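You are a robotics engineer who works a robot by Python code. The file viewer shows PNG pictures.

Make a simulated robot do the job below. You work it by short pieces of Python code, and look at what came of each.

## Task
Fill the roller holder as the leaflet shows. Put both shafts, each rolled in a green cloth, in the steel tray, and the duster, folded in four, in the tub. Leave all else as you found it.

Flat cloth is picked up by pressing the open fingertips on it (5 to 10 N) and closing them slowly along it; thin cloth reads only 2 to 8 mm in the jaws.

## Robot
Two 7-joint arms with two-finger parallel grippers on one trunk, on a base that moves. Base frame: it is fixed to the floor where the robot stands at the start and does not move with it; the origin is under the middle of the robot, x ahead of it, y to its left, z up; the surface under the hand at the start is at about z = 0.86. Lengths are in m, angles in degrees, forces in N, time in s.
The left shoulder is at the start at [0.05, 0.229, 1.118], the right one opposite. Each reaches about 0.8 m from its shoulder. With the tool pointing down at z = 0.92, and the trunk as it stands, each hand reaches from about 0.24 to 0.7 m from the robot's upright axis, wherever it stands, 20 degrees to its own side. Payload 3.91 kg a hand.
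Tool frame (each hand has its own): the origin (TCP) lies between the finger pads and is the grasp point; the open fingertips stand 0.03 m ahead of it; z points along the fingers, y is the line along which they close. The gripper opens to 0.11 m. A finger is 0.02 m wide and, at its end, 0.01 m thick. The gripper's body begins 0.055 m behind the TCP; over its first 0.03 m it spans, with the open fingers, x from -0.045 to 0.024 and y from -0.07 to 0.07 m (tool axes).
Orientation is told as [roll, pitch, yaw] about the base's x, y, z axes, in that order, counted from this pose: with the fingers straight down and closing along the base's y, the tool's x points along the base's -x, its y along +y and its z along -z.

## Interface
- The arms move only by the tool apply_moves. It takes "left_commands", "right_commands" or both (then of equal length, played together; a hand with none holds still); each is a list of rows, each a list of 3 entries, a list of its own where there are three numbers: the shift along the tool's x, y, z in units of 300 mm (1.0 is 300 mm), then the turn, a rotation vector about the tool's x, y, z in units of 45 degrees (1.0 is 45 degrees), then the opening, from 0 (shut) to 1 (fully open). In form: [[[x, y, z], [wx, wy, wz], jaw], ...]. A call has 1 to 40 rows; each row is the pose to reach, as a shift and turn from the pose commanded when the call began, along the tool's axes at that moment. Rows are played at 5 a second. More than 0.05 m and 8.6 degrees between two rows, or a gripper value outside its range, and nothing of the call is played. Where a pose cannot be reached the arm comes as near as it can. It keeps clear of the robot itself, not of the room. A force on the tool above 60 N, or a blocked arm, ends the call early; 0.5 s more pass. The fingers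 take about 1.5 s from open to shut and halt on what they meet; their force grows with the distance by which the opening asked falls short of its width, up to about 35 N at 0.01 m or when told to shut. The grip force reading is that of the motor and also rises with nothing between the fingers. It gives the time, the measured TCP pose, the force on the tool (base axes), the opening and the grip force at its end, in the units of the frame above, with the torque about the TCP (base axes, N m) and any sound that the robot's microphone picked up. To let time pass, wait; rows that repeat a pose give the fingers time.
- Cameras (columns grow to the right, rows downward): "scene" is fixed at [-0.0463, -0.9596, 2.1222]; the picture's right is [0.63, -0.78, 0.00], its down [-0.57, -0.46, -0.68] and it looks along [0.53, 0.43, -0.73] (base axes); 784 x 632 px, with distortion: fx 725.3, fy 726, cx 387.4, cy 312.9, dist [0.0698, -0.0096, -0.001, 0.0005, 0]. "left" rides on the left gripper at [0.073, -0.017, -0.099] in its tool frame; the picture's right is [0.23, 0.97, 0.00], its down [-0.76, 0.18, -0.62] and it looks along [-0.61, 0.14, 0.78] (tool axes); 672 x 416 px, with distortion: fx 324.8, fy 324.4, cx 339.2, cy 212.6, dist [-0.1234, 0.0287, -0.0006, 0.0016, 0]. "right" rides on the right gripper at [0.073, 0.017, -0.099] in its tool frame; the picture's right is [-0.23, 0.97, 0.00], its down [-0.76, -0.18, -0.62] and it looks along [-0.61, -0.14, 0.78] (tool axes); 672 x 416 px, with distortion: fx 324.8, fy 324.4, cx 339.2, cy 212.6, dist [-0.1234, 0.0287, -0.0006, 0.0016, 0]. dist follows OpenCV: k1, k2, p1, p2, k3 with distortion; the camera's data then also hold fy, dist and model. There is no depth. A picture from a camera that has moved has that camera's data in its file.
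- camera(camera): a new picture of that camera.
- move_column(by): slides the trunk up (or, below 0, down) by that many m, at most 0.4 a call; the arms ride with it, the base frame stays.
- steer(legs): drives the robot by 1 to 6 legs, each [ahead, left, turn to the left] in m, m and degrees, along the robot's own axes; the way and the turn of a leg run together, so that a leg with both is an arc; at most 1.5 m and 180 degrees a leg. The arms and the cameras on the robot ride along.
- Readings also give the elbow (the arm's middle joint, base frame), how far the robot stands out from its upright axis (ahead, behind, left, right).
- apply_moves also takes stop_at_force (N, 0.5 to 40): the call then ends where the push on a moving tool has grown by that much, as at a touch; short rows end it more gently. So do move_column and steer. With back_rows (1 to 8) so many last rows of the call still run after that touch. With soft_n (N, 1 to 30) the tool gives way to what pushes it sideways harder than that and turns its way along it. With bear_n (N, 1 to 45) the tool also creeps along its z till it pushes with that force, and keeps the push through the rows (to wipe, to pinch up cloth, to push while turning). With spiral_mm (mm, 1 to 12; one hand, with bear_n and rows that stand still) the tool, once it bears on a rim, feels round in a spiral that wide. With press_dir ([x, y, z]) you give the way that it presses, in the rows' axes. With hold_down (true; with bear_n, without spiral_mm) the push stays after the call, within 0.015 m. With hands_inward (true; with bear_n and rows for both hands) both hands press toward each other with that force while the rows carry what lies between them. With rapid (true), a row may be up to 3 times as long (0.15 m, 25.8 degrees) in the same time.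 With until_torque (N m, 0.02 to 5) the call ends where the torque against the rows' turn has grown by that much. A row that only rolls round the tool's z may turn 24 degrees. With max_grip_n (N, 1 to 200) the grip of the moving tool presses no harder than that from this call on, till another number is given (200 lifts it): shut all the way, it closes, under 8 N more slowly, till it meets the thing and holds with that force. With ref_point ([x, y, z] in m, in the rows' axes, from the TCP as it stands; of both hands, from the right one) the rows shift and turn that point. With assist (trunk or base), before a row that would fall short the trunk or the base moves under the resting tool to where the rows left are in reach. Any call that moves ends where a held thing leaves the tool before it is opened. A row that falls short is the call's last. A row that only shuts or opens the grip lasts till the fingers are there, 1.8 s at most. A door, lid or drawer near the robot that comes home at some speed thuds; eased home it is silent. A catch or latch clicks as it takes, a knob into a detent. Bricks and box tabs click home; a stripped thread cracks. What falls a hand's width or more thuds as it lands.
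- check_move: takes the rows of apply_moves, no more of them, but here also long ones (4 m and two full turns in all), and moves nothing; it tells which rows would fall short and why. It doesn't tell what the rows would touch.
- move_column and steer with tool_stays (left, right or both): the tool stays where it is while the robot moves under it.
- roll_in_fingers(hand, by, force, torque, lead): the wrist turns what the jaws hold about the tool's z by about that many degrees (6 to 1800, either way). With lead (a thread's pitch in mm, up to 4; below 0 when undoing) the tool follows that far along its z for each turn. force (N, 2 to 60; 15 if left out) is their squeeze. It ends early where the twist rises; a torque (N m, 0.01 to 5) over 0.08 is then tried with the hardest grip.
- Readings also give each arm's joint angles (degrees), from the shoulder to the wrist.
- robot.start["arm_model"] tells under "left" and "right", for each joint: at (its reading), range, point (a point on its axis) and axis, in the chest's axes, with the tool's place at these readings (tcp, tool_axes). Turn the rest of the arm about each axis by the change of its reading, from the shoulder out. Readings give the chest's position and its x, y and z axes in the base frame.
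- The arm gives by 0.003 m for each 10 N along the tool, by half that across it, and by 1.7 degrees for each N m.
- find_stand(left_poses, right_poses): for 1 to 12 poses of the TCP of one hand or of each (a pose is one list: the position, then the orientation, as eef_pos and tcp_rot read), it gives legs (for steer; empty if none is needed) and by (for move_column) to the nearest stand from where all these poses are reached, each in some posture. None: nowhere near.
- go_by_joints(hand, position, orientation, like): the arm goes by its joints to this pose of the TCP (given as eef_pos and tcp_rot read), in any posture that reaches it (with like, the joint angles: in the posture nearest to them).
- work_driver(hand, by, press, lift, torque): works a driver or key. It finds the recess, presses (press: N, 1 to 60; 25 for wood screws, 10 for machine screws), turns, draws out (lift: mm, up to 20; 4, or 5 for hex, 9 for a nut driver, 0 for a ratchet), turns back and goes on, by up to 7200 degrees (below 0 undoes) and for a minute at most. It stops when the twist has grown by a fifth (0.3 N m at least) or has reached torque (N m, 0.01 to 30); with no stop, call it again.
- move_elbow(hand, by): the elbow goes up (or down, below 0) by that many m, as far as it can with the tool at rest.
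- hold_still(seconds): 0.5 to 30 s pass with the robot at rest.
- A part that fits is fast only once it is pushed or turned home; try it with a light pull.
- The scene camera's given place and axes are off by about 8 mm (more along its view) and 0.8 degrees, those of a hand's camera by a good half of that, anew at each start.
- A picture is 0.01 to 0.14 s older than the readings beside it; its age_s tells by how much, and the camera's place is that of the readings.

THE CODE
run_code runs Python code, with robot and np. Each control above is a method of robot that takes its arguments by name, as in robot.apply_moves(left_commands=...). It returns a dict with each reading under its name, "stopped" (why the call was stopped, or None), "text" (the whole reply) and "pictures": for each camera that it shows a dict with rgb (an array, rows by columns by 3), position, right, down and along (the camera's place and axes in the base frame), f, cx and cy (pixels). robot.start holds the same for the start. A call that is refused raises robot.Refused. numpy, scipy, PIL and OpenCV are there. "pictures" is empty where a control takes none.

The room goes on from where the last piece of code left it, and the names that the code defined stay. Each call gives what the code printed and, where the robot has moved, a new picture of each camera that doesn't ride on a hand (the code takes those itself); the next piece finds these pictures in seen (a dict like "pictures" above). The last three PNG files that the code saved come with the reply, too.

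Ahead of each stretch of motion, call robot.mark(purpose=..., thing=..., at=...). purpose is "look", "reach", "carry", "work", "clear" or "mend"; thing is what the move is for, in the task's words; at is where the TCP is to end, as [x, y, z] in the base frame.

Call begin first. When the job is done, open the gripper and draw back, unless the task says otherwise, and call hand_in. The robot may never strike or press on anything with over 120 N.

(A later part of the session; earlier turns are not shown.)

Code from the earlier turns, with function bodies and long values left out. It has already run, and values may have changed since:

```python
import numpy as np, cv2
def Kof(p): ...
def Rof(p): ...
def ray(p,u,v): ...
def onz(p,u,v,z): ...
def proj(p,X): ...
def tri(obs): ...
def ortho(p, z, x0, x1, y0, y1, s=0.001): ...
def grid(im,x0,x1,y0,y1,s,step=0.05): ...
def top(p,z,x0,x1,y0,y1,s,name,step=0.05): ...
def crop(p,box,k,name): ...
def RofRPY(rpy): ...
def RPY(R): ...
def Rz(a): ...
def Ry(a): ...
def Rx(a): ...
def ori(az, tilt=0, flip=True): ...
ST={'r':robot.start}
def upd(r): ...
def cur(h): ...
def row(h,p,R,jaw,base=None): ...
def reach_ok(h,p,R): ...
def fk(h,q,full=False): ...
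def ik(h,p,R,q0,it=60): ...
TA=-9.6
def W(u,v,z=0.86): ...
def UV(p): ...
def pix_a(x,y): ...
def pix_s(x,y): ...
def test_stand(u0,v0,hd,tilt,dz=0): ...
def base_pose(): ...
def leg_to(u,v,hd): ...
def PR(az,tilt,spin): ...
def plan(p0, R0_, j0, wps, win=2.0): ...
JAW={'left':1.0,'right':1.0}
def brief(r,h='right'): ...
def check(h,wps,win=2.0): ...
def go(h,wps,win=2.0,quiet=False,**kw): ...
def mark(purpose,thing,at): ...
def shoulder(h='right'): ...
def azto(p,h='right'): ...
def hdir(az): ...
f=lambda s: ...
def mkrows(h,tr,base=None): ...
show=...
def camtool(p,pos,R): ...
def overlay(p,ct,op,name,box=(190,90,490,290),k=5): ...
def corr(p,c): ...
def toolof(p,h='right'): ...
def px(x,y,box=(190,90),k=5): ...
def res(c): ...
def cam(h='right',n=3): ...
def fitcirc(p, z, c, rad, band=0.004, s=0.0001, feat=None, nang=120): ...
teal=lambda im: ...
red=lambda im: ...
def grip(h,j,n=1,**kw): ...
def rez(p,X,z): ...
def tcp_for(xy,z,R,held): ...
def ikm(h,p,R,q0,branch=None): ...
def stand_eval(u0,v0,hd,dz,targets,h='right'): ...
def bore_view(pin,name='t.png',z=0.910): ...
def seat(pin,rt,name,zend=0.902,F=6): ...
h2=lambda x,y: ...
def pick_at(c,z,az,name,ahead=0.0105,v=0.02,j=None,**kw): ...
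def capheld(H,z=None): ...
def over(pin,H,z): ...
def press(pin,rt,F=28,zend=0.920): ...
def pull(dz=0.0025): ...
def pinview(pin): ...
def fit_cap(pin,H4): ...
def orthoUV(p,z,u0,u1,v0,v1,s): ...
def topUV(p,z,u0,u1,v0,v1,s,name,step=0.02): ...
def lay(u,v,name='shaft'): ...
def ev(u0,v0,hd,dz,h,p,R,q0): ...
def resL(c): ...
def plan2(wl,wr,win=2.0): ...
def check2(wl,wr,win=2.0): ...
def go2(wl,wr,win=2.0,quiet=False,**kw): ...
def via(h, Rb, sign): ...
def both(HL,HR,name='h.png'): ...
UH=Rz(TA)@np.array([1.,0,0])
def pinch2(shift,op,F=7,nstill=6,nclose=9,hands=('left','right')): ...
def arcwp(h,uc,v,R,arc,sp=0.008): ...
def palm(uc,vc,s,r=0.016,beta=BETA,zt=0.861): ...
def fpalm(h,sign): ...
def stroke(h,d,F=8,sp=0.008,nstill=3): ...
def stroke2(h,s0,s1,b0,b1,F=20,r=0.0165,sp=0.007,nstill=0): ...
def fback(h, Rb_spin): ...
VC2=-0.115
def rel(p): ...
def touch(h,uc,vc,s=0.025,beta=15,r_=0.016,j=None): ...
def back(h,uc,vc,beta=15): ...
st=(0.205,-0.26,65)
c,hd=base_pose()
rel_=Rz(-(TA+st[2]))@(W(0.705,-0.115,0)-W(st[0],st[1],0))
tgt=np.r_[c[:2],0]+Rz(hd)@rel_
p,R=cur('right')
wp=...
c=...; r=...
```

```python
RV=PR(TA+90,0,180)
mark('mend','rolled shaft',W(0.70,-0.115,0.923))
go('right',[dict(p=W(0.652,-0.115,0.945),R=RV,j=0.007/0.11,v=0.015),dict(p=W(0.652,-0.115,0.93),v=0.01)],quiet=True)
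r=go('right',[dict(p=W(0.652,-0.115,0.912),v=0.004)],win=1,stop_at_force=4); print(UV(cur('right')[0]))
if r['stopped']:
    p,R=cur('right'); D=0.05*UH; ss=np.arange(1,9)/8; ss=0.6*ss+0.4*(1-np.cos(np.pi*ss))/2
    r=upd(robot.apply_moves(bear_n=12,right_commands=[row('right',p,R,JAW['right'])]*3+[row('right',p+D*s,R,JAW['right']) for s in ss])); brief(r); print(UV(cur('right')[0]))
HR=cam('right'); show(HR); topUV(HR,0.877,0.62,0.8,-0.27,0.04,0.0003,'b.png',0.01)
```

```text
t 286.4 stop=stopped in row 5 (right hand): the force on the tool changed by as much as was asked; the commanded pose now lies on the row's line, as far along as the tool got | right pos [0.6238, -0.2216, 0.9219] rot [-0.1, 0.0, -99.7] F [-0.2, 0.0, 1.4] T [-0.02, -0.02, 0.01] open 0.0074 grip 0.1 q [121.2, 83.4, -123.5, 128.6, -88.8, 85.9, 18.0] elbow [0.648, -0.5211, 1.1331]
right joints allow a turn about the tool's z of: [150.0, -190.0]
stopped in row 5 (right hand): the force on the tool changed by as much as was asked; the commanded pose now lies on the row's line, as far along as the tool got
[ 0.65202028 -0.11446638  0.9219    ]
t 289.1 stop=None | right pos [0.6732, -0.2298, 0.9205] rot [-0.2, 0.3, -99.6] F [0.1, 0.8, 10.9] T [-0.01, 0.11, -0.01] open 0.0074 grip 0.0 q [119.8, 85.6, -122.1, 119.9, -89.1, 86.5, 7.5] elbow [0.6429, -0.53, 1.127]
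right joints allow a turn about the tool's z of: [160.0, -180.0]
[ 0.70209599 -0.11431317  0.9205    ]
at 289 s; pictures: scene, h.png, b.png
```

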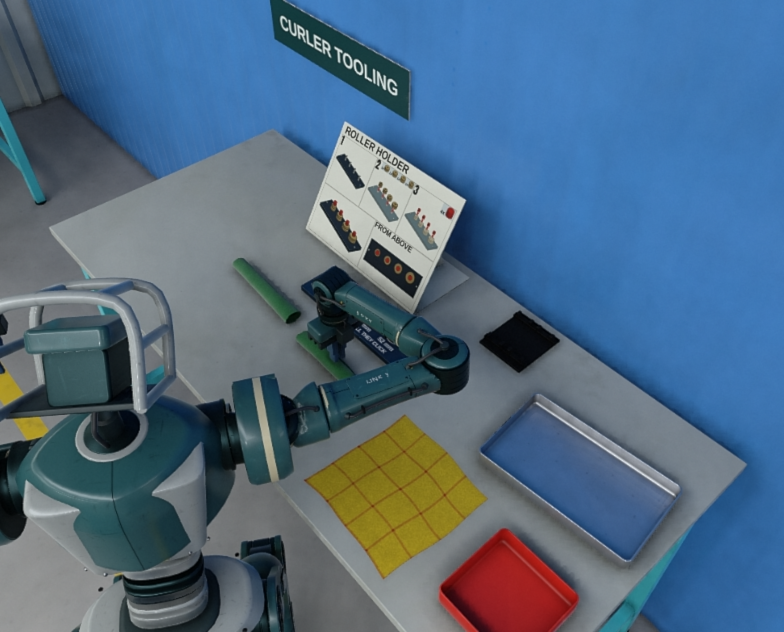

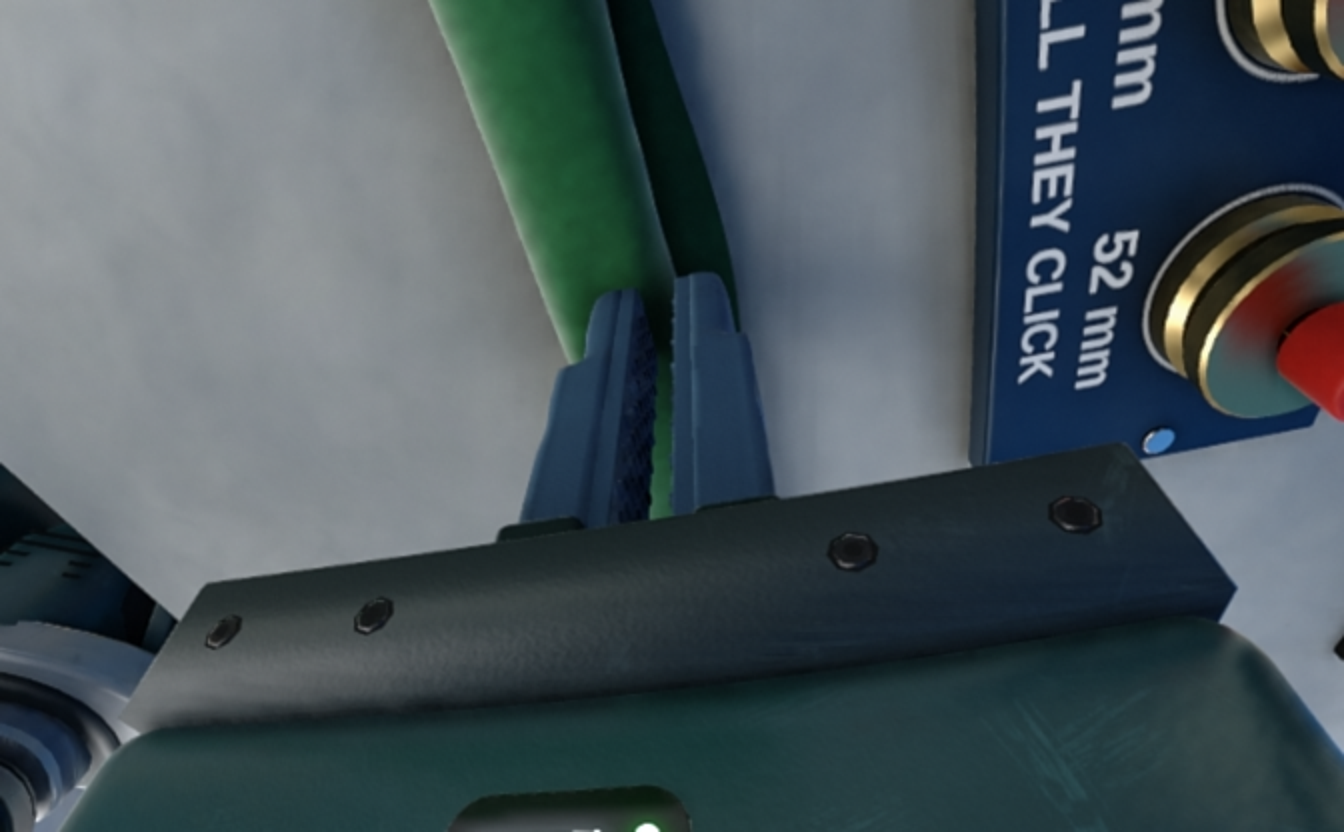

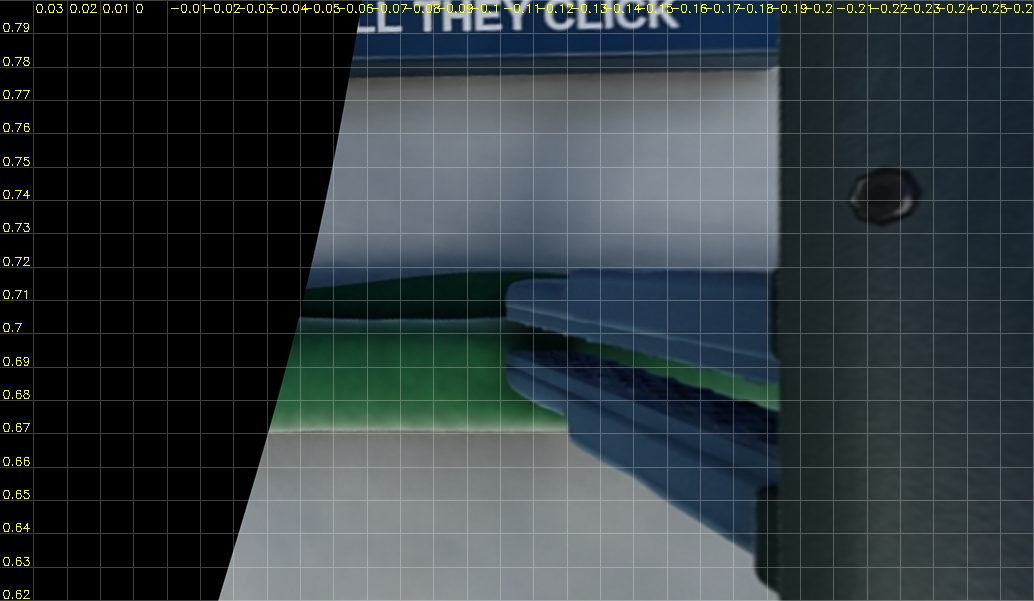

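```python
p,R=cur('right')
mark('reach','rolled shaft',W(0.688,-0.115,0.898))
go('right',[dict(p=p+[0,0,0.012],v=0.005),dict(p=W(0.69,-0.115,0.934),R=RV,j=0.06/0.11,n=4)],win=1.5,quiet=True)
HR=cam('right'); topUV(HR,0.877,0.62,0.8,-0.27,0.04,0.0003,'b.png',0.01); print(UV(cur('right')[0]), ST['r']['right_opening'])
def rollpos(H,u0,u1,va,vb,z=0.877):
    # near edge of the green roll against the grey table, along some lines of v
    s=0.0005; im=ortho(orthoUV(H,z,0,0,0,0,0),z,u0,u1,va,vb,s).astype(float)
    gm=(im[...,1]>1.12*im[...,0])&(im[...,1]>1.08*im[...,2])
    us=np.arange(u1,u0,-s); vs=np.arange(vb,va,-s); out=[(vs[j],us[np.nonzero(gm[:,j])[0].max()]) for j in range(0,len(vs),10) if gm[:,j].sum()>20]
    return np.array(out)
print(rollpos(HR,0.64,0.74,-0.10,-0.065).round(4))
```

```text
[ 0.69014876 -0.11623247  0.9285    ] 0.0599
[[-0.065  0.669]
 [-0.07   0.669]
 [-0.075  0.669]
 [-0.08   0.669]
 [-0.085  0.669]
 [-0.09   0.669]
 [-0.095  0.669]]
at 291 s; pictures: scene, b.png
```

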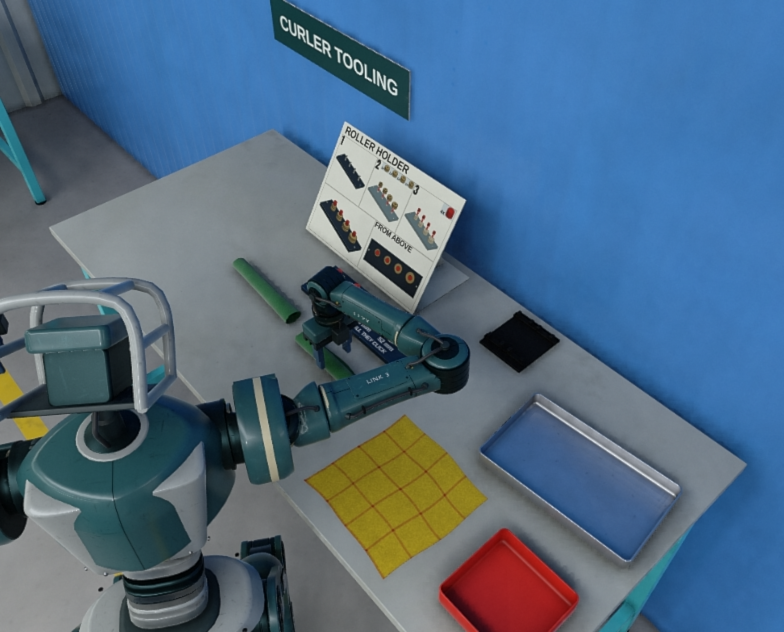

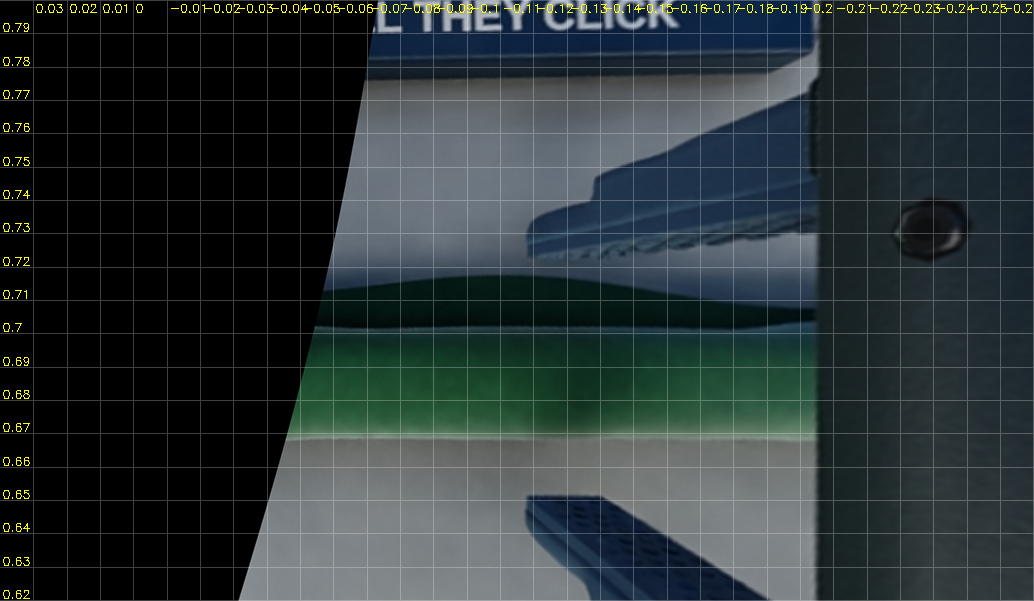

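```python
g=W(0.6855,-0.115,0.8975)
go('right',[dict(p=g,R=RV,v=0.012)],quiet=True)
r=grip('right',0)
AT=TA+5.6; RT=PR(AT+90,0,180); UT=hdir(AT); VT=hdir(AT+90)
hov=W(0.875,-0.633,0.975)
wp=[dict(p=g+[0,0,0.04],v=0.016),dict(p=W(0.69,-0.16,0.995),v=0.03),dict(p=W(0.78,-0.45,0.995),R=RT),dict(p=hov,v=0.035)]
r=check('right',wp)
if 'every row' in r['text'] and 0.026<ST['r']['right_opening']<0.042:
    mark('carry','rolled shaft',hov); go('right',wp,win=3)
    HR=cam('right'); show(HR); topUV(HR,0.89,0.72,1.04,-0.84,-0.5,0.0004,'b.png',0.02); crop(cam('scene',4),(440,320,700,580),4,'a.png')
```

```text
t 293.3 stop=None | right pos [0.6563, -0.2268, 0.8978] rot [0.0, -0.3, -99.6] F [-1.0, 0.5, 0.6] T [-0.06, 0.03, 0.01] open 0.0302 grip 35.3 q [115.8, 84.4, -122.7, 122.7, -91.7, 83.1, 11.5] elbow [0.6461, -0.524, 1.126]
left_mean force: [-0.13, -0.36, 0.76]
right_mean force: [-0.43, 0.42, 0.32]
right joints allow a turn about the tool's z of: [160.0, -180.0]
21 rows: every row is in reach
t 298.8 stop=None | right pos [0.7588, -0.7705, 0.9746] rot [0.3, 0.2, -93.7] F [-0.3, 0.1, -7.4] T [0.04, -0.06, 0.0] open 0.0302 grip 34.7 q [85.4, 128.4, -81.2, 59.1, -90.0, 95.6, -101.1] elbow [0.474, -0.6752, 1.134]
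right joints allow a turn about the tool's z of: [270.0, -70.0]
at 299 s; pictures: scene, h.png, b.png, a.png
```

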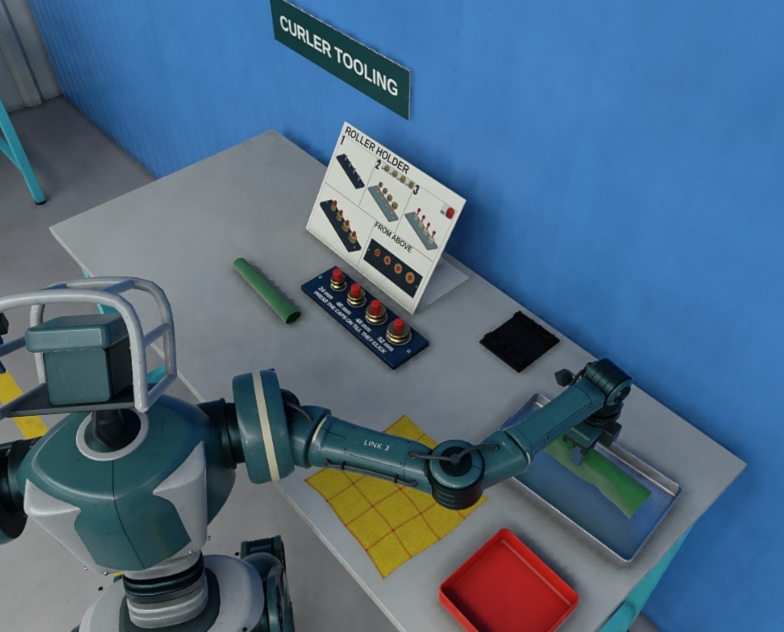

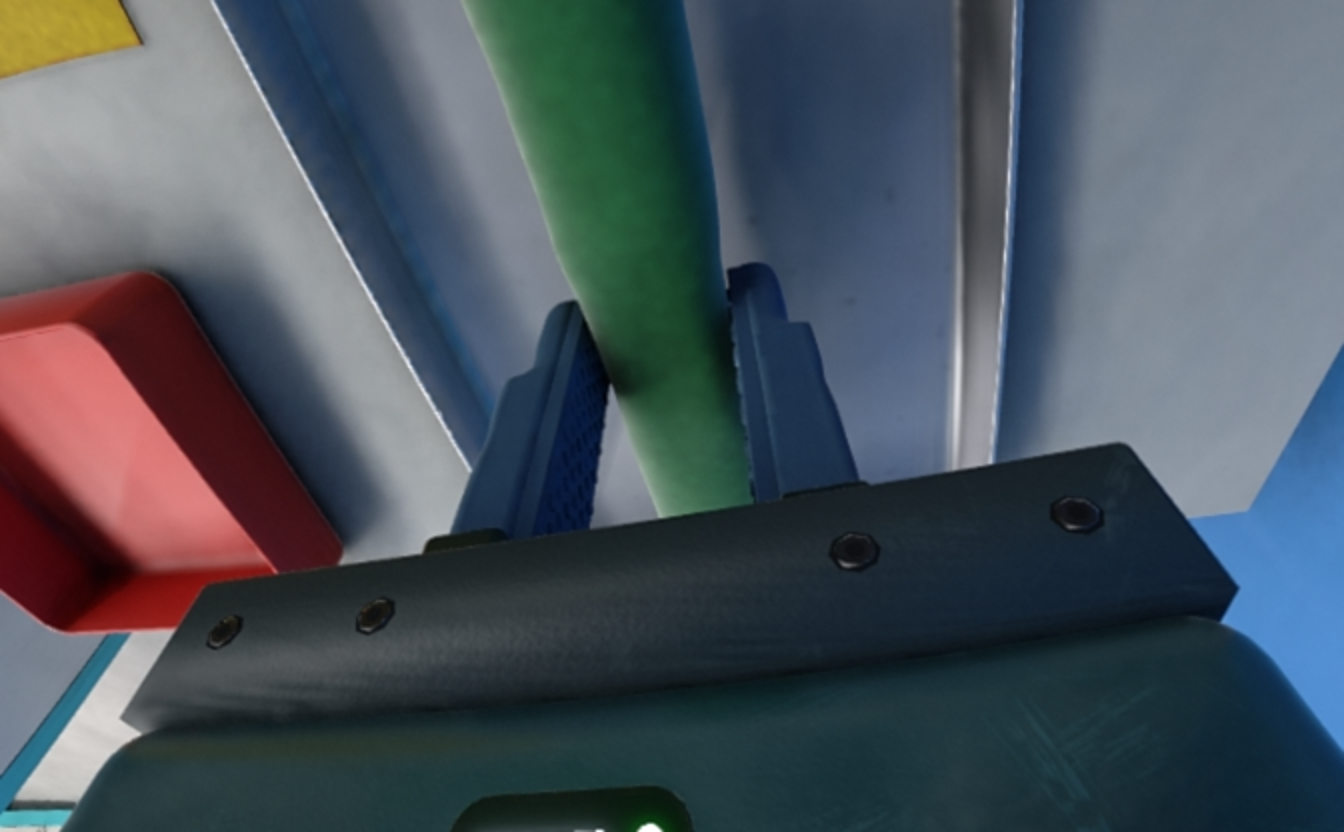

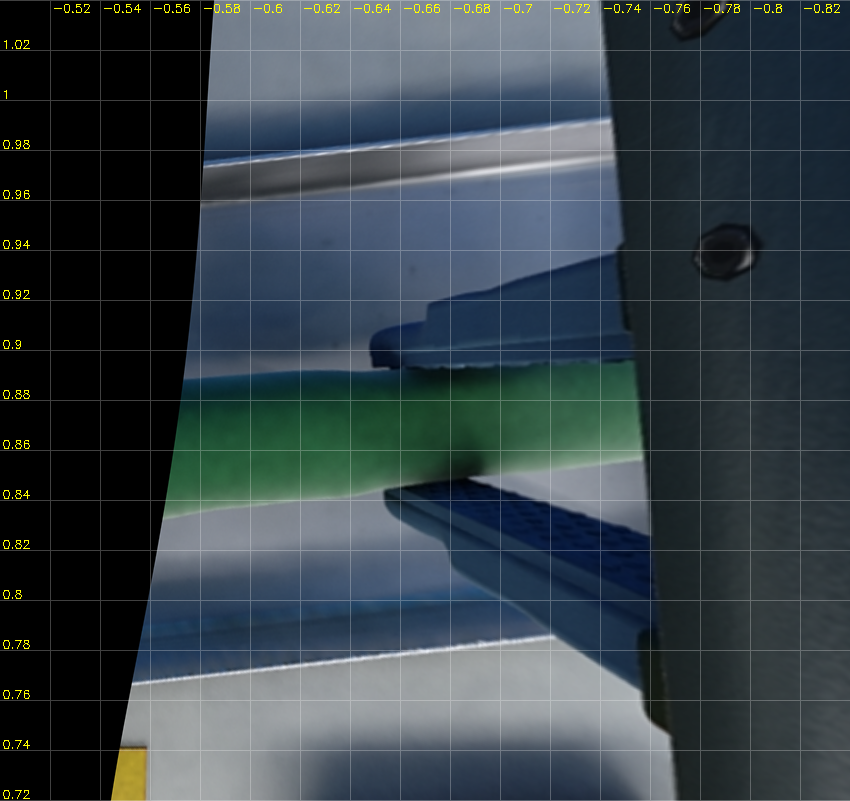

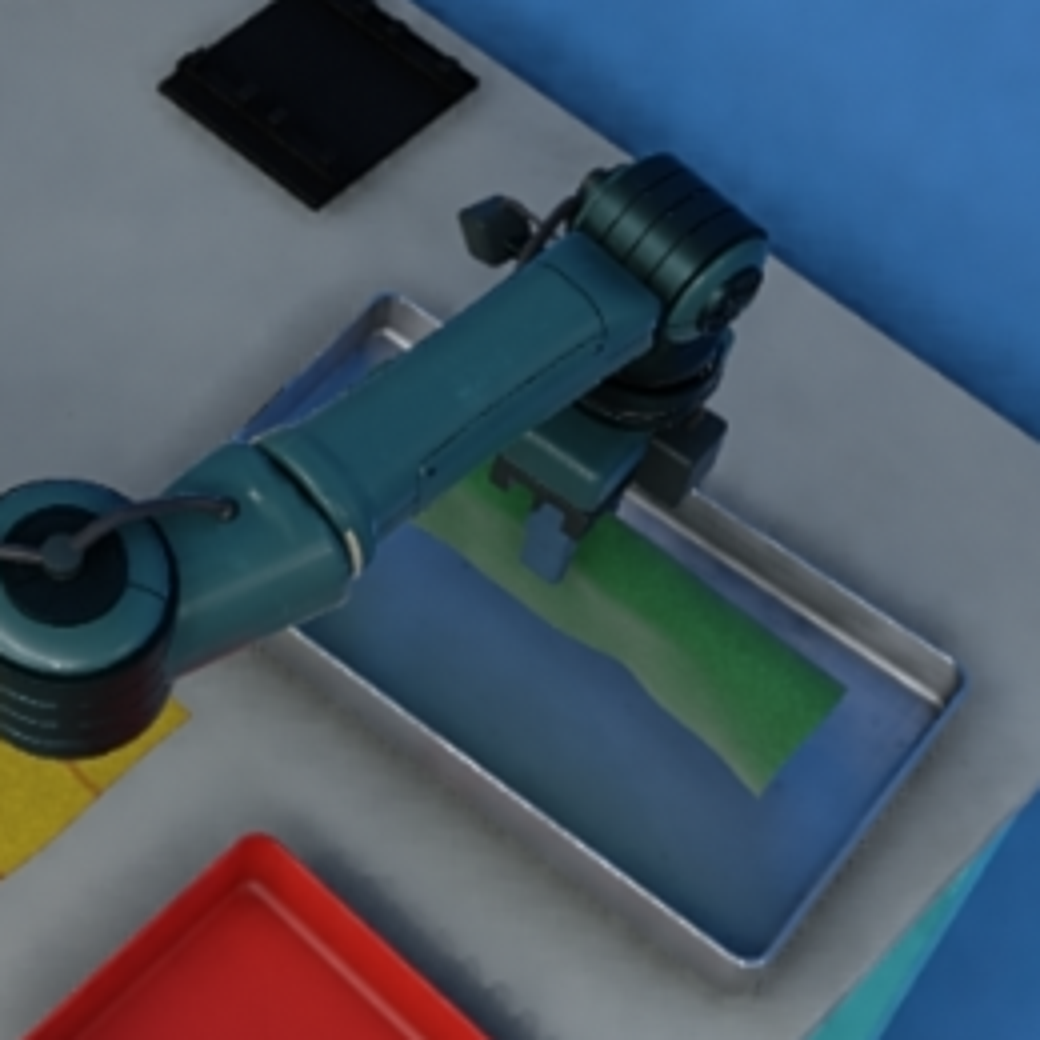

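```python
H=cam('right',2)
Sc=robot.camera(camera='scene')
print(cur('right'))
from PIL import Image
Image.fromarray(H['rgb'].astype(np.uint8)).save('h.png')
Image.fromarray(Sc['pictures']['scene']['rgb']).save('s.png')
```

```text
(array([ 0.7588, -0.7705,  0.9746]), array([[ 0.06453192,  0.99790076,  0.00545031],
       [ 0.99790954, -0.06454966,  0.00314544],
       [ 0.00349065,  0.00523593, -0.9999802 ]]))
at 299 s; pictures: h.png, s.png
```

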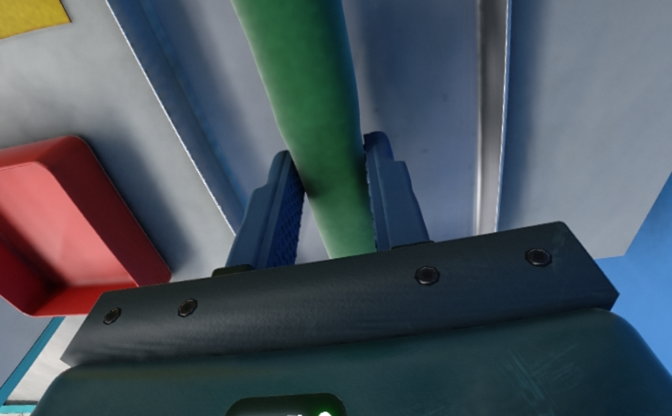

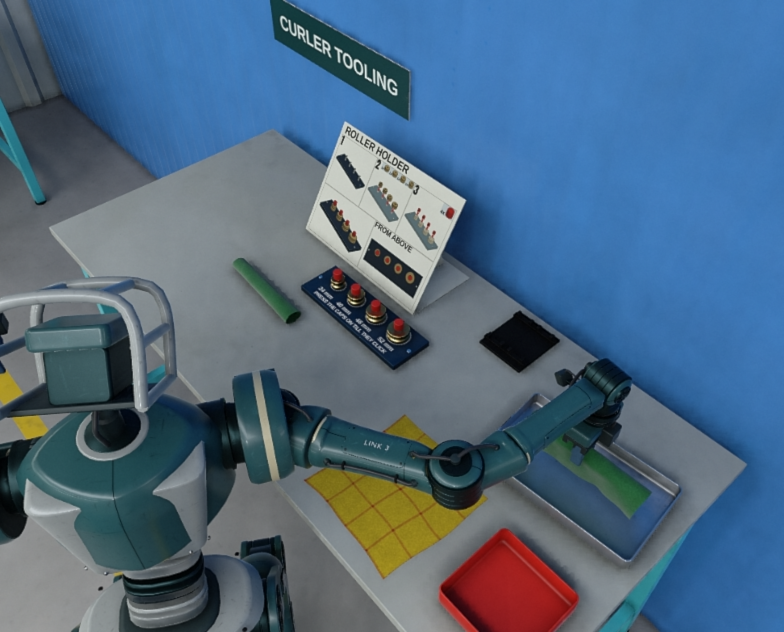

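```python
Sc=cam('scene',3)
crop(Sc,(490,350,700,580),5,'s.png')
r=robot.hold_still(seconds=0.5) if False else None
print(UT,VT,AT, UV(cur('right')[0]))
print(ST['r']['text'])
```

```text
[ 0.99756405 -0.06975647  0.        ] [0.06975647 0.99756405 0.        ] -4.0 [ 0.87666911 -0.63316582  0.9746    ]
t: 298.8
left_eef_pos: [0.1882, 0.229, 1.0018]
left_tcp_rot: [-0.2, 0.1, -36.0]
left_contact_force: [-0.6, -0.3, 0.2]
left_ft_torque: [0.04, -0.09, -0.02]
left_opening: 0.0398
left_gripper_force: 0.0
left_joint angles: [112.0, 57.9, -104.3, 105.8, -77.5, 91.4, 136.4]
left_elbow: [-0.1059, 0.1708, 1.1808]
right_eef_pos: [0.7588, -0.7705, 0.9746]
right_tcp_rot: [0.3, 0.2, -93.7]
right_contact_force: [-0.3, 0.1, -7.4]
right_ft_torque: [0.04, -0.06, 0.0]
right_opening: 0.0302
right_gripper_force: 34.7
right_joint angles: [85.4, 128.4, -81.2, 59.1, -90.0, 95.6, -101.1]
right_elbow: [0.474, -0.6752, 1.134]
right joints allow a turn about the tool's z of: [270.0, -70.0]
trunk travel left (down, up): [-0.335, 0.168]
robot x, y, heading: [0.1567, -0.2899, 54.3]
stands out: [0.5, 0.3, 0.55, 0.83]
chest position: [0.1555, -0.2892, 1.1172]
chest axes: [[0.5853, 0.8108, 0.0], [-0.8108, 0.5853, 0.0009], [0.0007, -0.0006, 1.0]]
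at 299 s; pictures: s.png
```

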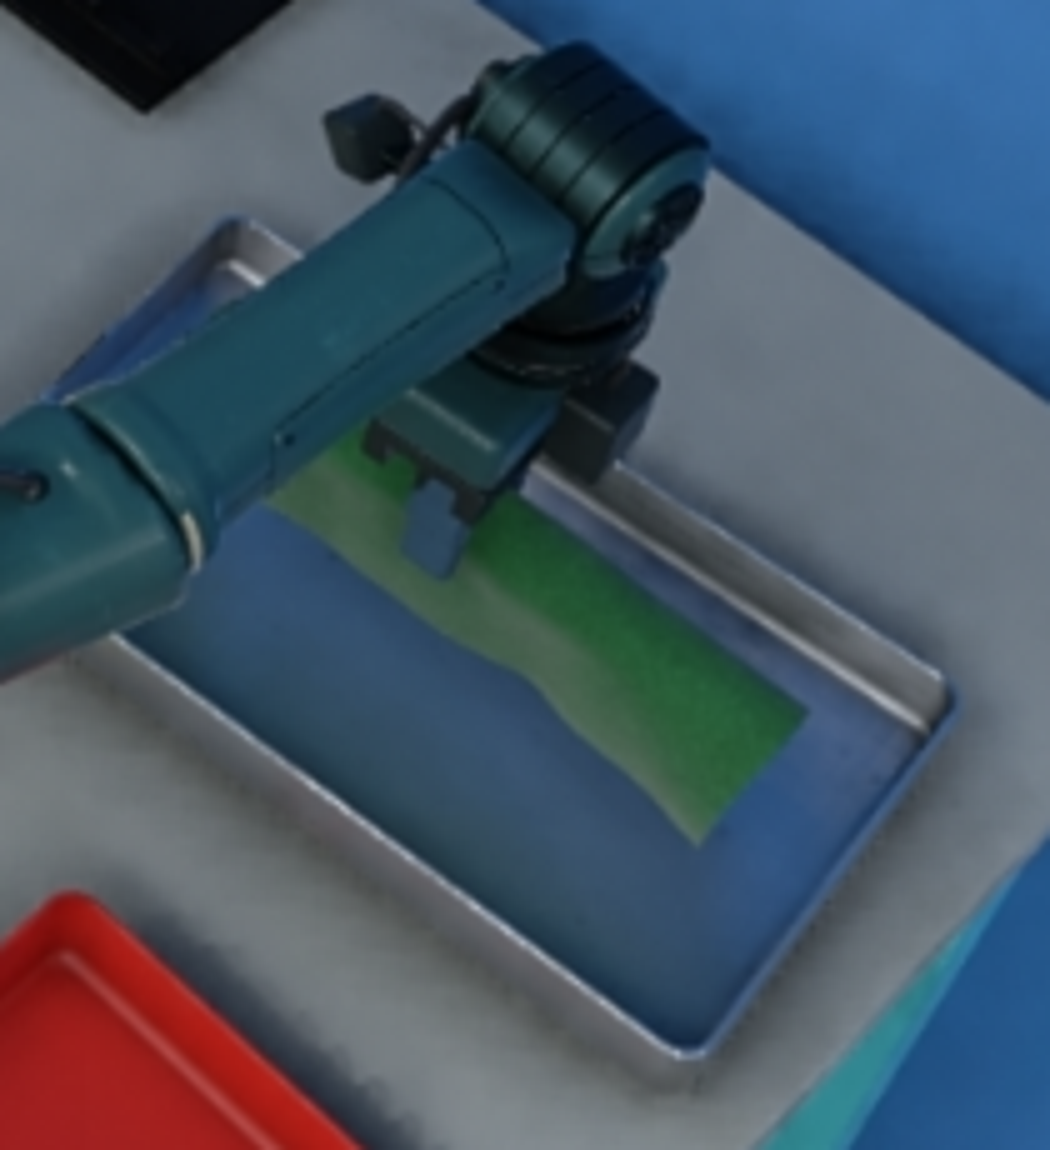

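```python
p0,_=cur('right')
pa=p0.copy(); pa[2]=0.947
pb=p0-0.048*UT; pb[2]=0.909
pc=p0-0.051*UT; pc[2]=0.894
mark('carry','shaft rolled in a green cloth, into the steel tray',[pc[0],pc[1],0.9])
check('right',[dict(p=pa,R=RT,v=0.015),dict(p=pb,v=0.012),dict(p=pc,v=0.005)])
r=go('right',[dict(p=pa,R=RT,v=0.015),dict(p=pb,v=0.011)],win=1.5)
r=go('right',[dict(p=pc,v=0.003)],win=1.0,stop_at_force=6)
H=cam('right',2); show(H,'h.png',1.5)
Sc=cam('scene',3); crop(Sc,(490,350,700,580),5,'s.png')
```

```text
13 rows: every row is in reach
t 301.0 stop=None | right pos [0.7106, -0.767, 0.909] rot [-0.1, 0.1, -94.4] F [-0.1, 0.4, -7.5] T [0.0, -0.02, 0.0] open 0.0302 grip 34.3 q [91.4, 138.5, -92.8, 73.1, -90.4, 87.9, -96.8] elbow [0.4201, -0.689, 1.1111]
right joints allow a turn about the tool's z of: [270.0, -70.0]
t 302.5 stop=stopped in row 5 (right hand): the force on the tool changed by as much as was asked; the commanded pose now lies on the row's line, as far along as the tool got | right pos [0.7092, -0.7674, 0.9031] rot [-0.1, -0.1, -94.4] F [-0.1, 0.4, -3.3] T [-0.07, -0.01, 0.0] open 0.0302 grip 35.1 q [92.3, 138.8, -93.2, 73.3, -91.3, 88.0, -96.8] elbow [0.4189, -0.6888, 1.105]
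right joints allow a turn about the tool's z of: [270.0, -70.0]
stopped in row 5 (right hand): the force on the tool changed by as much as was asked; the commanded pose now lies on the row's line, as far along as the tool got
at 303 s; pictures: scene, h.png, s.png
```

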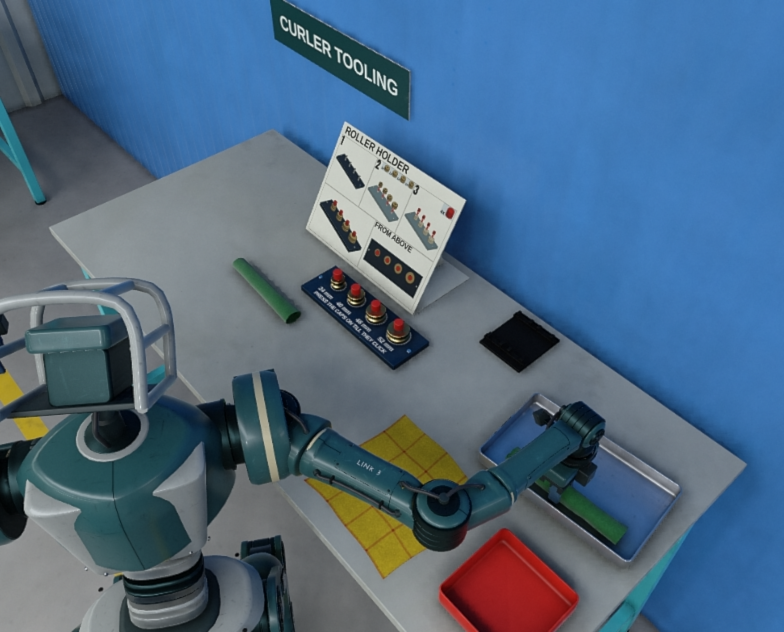

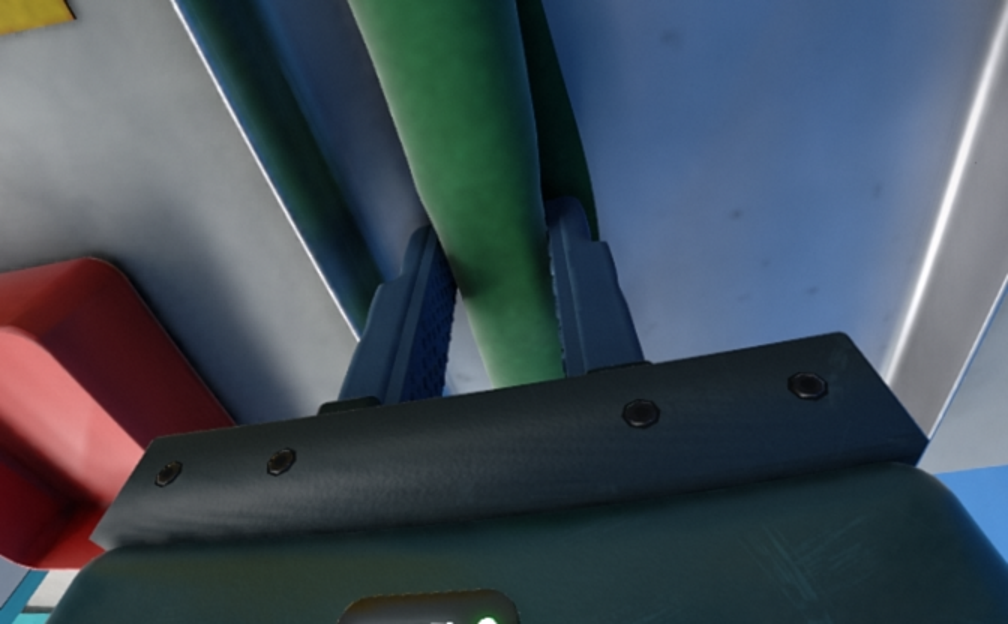

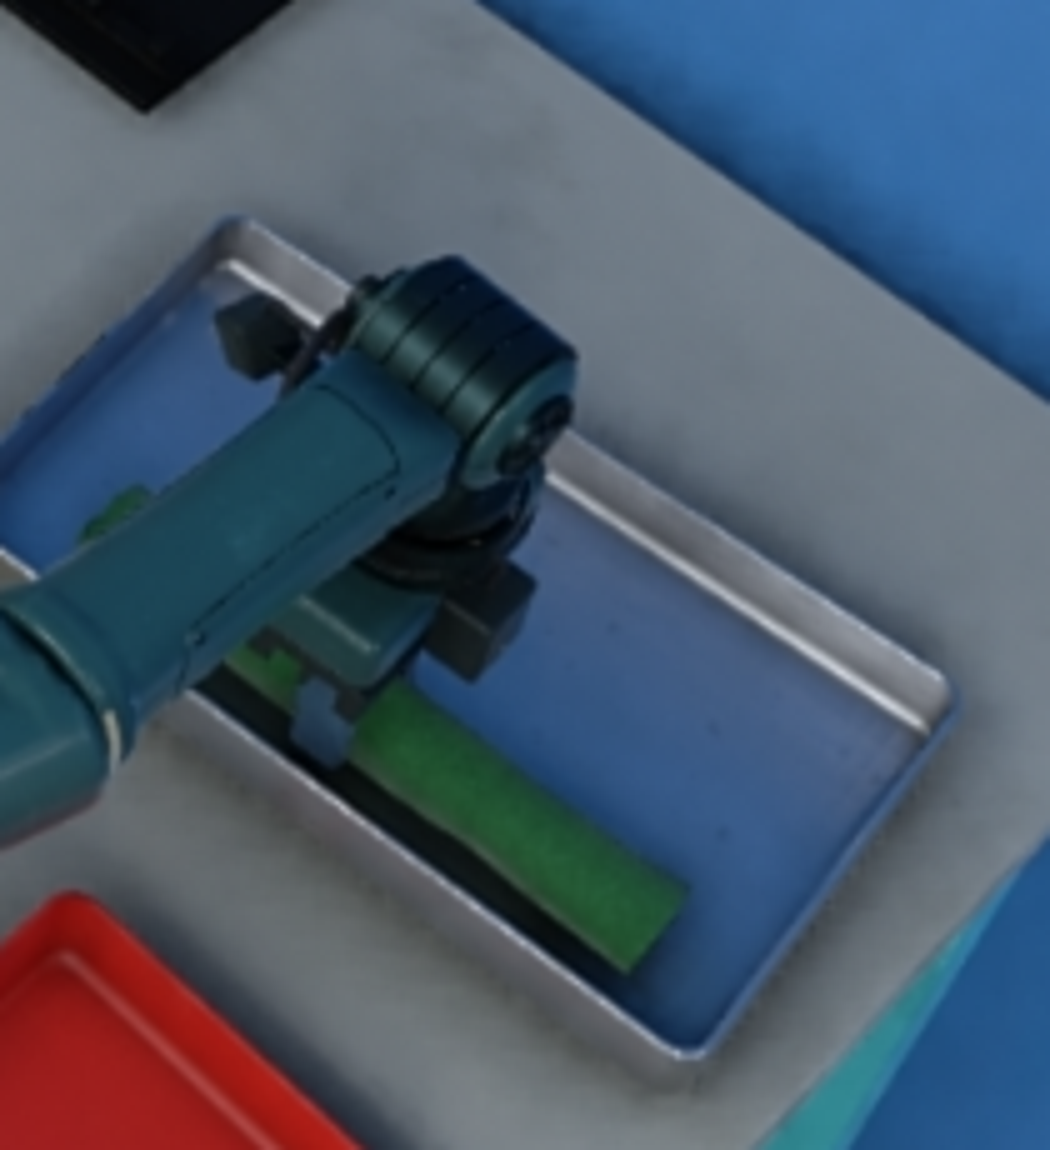

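```python
p0,_=cur('right')
pd=p0.copy(); pd[2]-=0.002
mark('clear','shaft rolled in a green cloth, in the steel tray',pd)
r=go('right',[dict(p=pd,n=2)],win=1.0)
r=grip('right',0.044/0.11,n=2)
H=cam('right',2); show(H,'h.png',1.5)
Sc=cam('scene',3); crop(Sc,(490,350,700,580),5,'s.png')
```

```text
t 303.3 stop=None | right pos [0.7091, -0.7672, 0.903] rot [-0.1, -0.1, -94.4] F [-0.2, -0.2, -1.3] T [-0.08, -0.05, 0.02] open 0.0302 grip 34.7 q [92.4, 138.8, -93.3, 73.3, -91.3, 87.9, -96.8] elbow [0.4189, -0.6888, 1.105]
right joints allow a turn about the tool's z of: [270.0, -70.0]
t 305.7 stop=None | right pos [0.7094, -0.7675, 0.9033] rot [-0.2, -0.1, -94.4] F [-0.3, 0.4, 0.1] T [-0.05, -0.05, 0.01] open 0.0443 grip 0.1 q [92.2, 138.6, -93.3, 73.1, -91.2, 87.9, -96.9] elbow [0.4199, -0.6889, 1.105]
left_mean force: [0.04, -0.08, 0.47]
right_mean force: [-0.2, 0.31, -0.73]
right joints allow a turn about the tool's z of: [270.0, -70.0]
at 306 s; pictures: scene, h.png, s.png
```

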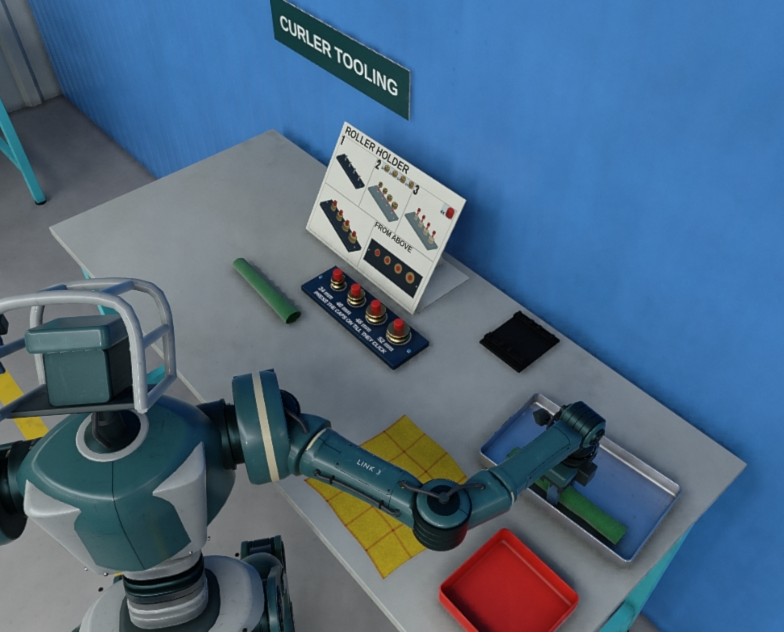

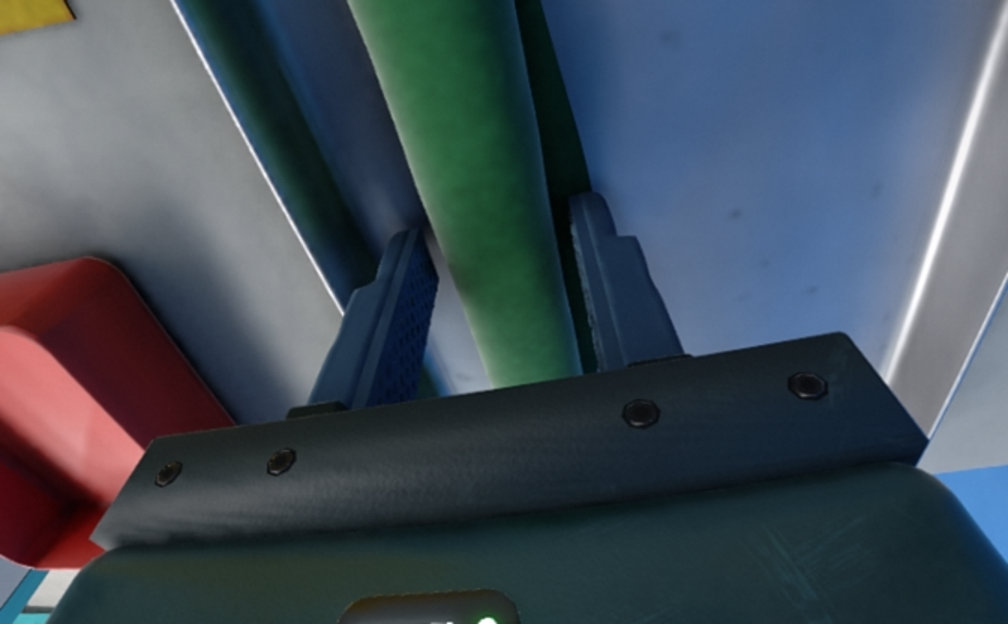

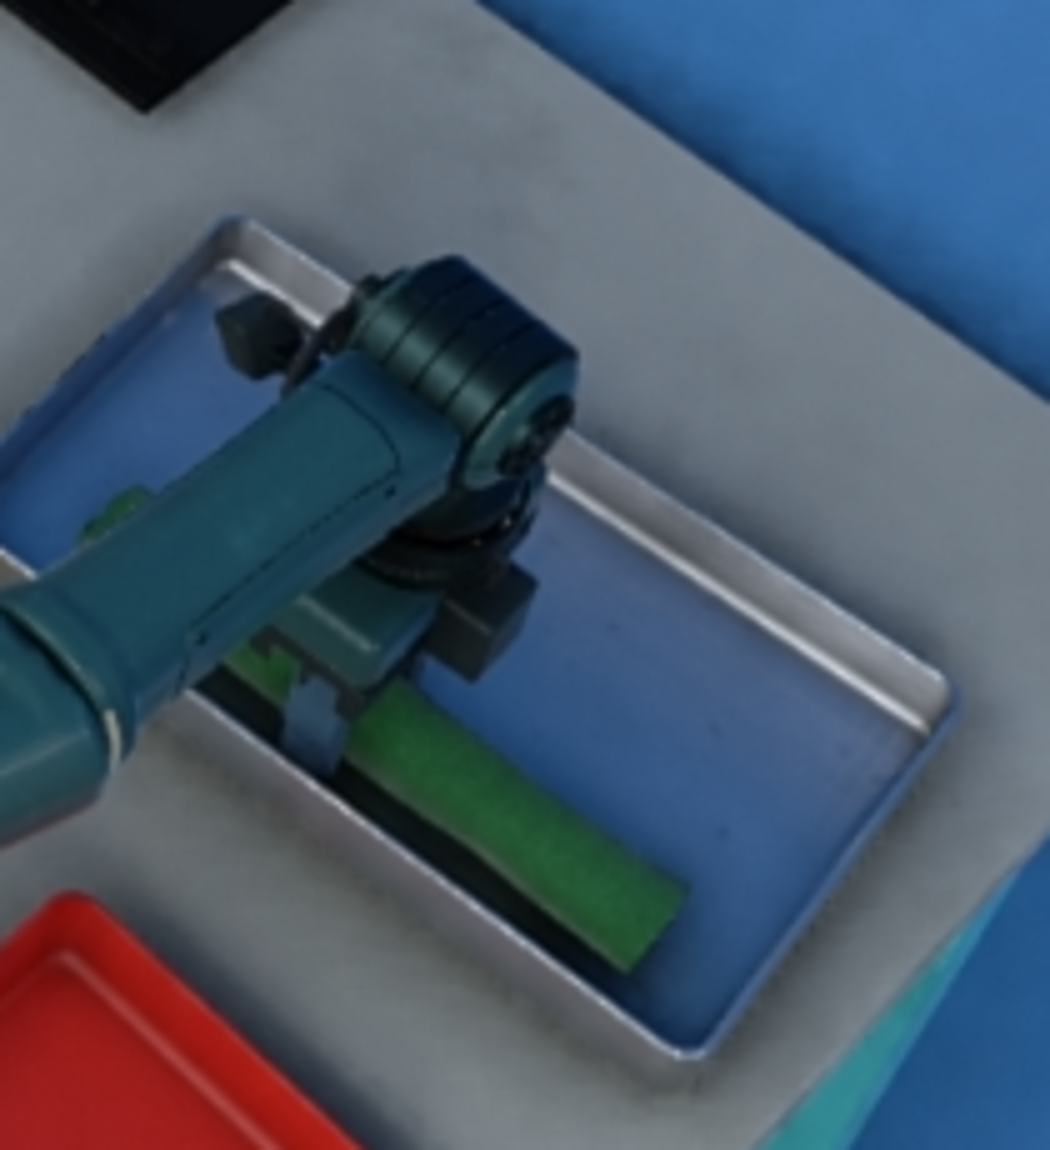

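```python
p0,_=cur('right')
pu=p0.copy(); pu[2]=0.955
tgt=W(0.712,0.186,0.955)
mark('reach','the other shaft rolled in a green cloth',tgt)
wps=[dict(p=pu,v=0.02),dict(p=W(0.78,-0.50,0.99),j=0.05/0.11),dict(p=W(0.715,0.10,0.99),R=RV,j=0.06/0.11),dict(p=tgt,v=0.03)]
check('right',wps)
r=go('right',wps)
H=cam('right',3); show(H,'h.png',1.5)
topUV(H,0.877,0.62,0.82,0.02,0.36,0.0004,'t.png')
Sc=cam('scene',3); crop(Sc,(470,370,700,580),5,'s.png')
print(rollpos(H,0.64,0.78,0.07,0.31).round(4))
```

```text
26 rows: every row is in reach
t 311.3 stop=None | right pos [0.7297, 0.065, 0.953] rot [0.0, 0.0, -99.4] F [0.2, 0.1, 0.1] T [-0.01, 0.03, 0.01] open 0.0592 grip 0.1 q [86.8, 25.5, -74.6, 47.3, -101.7, 98.3, -5.9] elbow [0.633, -0.2171, 1.1038]
right joints allow a turn about the tool's z of: [180.0, -160.0]
[[0.25   0.6925]
 [0.245  0.6925]
 [0.24   0.692 ]
 [0.235  0.6915]
 [0.23   0.6915]
 [0.225  0.691 ]
 [0.22   0.691 ]
 [0.215  0.691 ]
 [0.21   0.691 ]
 [0.205  0.6905]
 [0.2    0.6905]
 [0.195  0.6905]
 [0.19   0.69  ]
 [0.185  0.69  ]
 [0.18   0.69  ]
 [0.175  0.69  ]
 [0.17   0.69  ]
 [0.165  0.6895]
 [0.16   0.689 ]
 [0.155  0.689 ]
 [0.15   0.6885]
 [0.145  0.689 ]
 [0.14   0.6885]
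 [0.135  0.6885]
 [0.13   0.6885]
 [0.125  0.6885]
 [0.12   0.688 ]
 [0.115  0.688 ]
 [0.11   0.6875]
 [0.105  0.687 ]
 [0.1    0.6865]
 [0.095  0.6865]
 [0.09   0.686 ]
 [0.085  0.686 ]
 [0.08   0.686 ]
 [0.075  0.6855]]
at 311 s; pictures: scene, h.png, t.png, s.png
```

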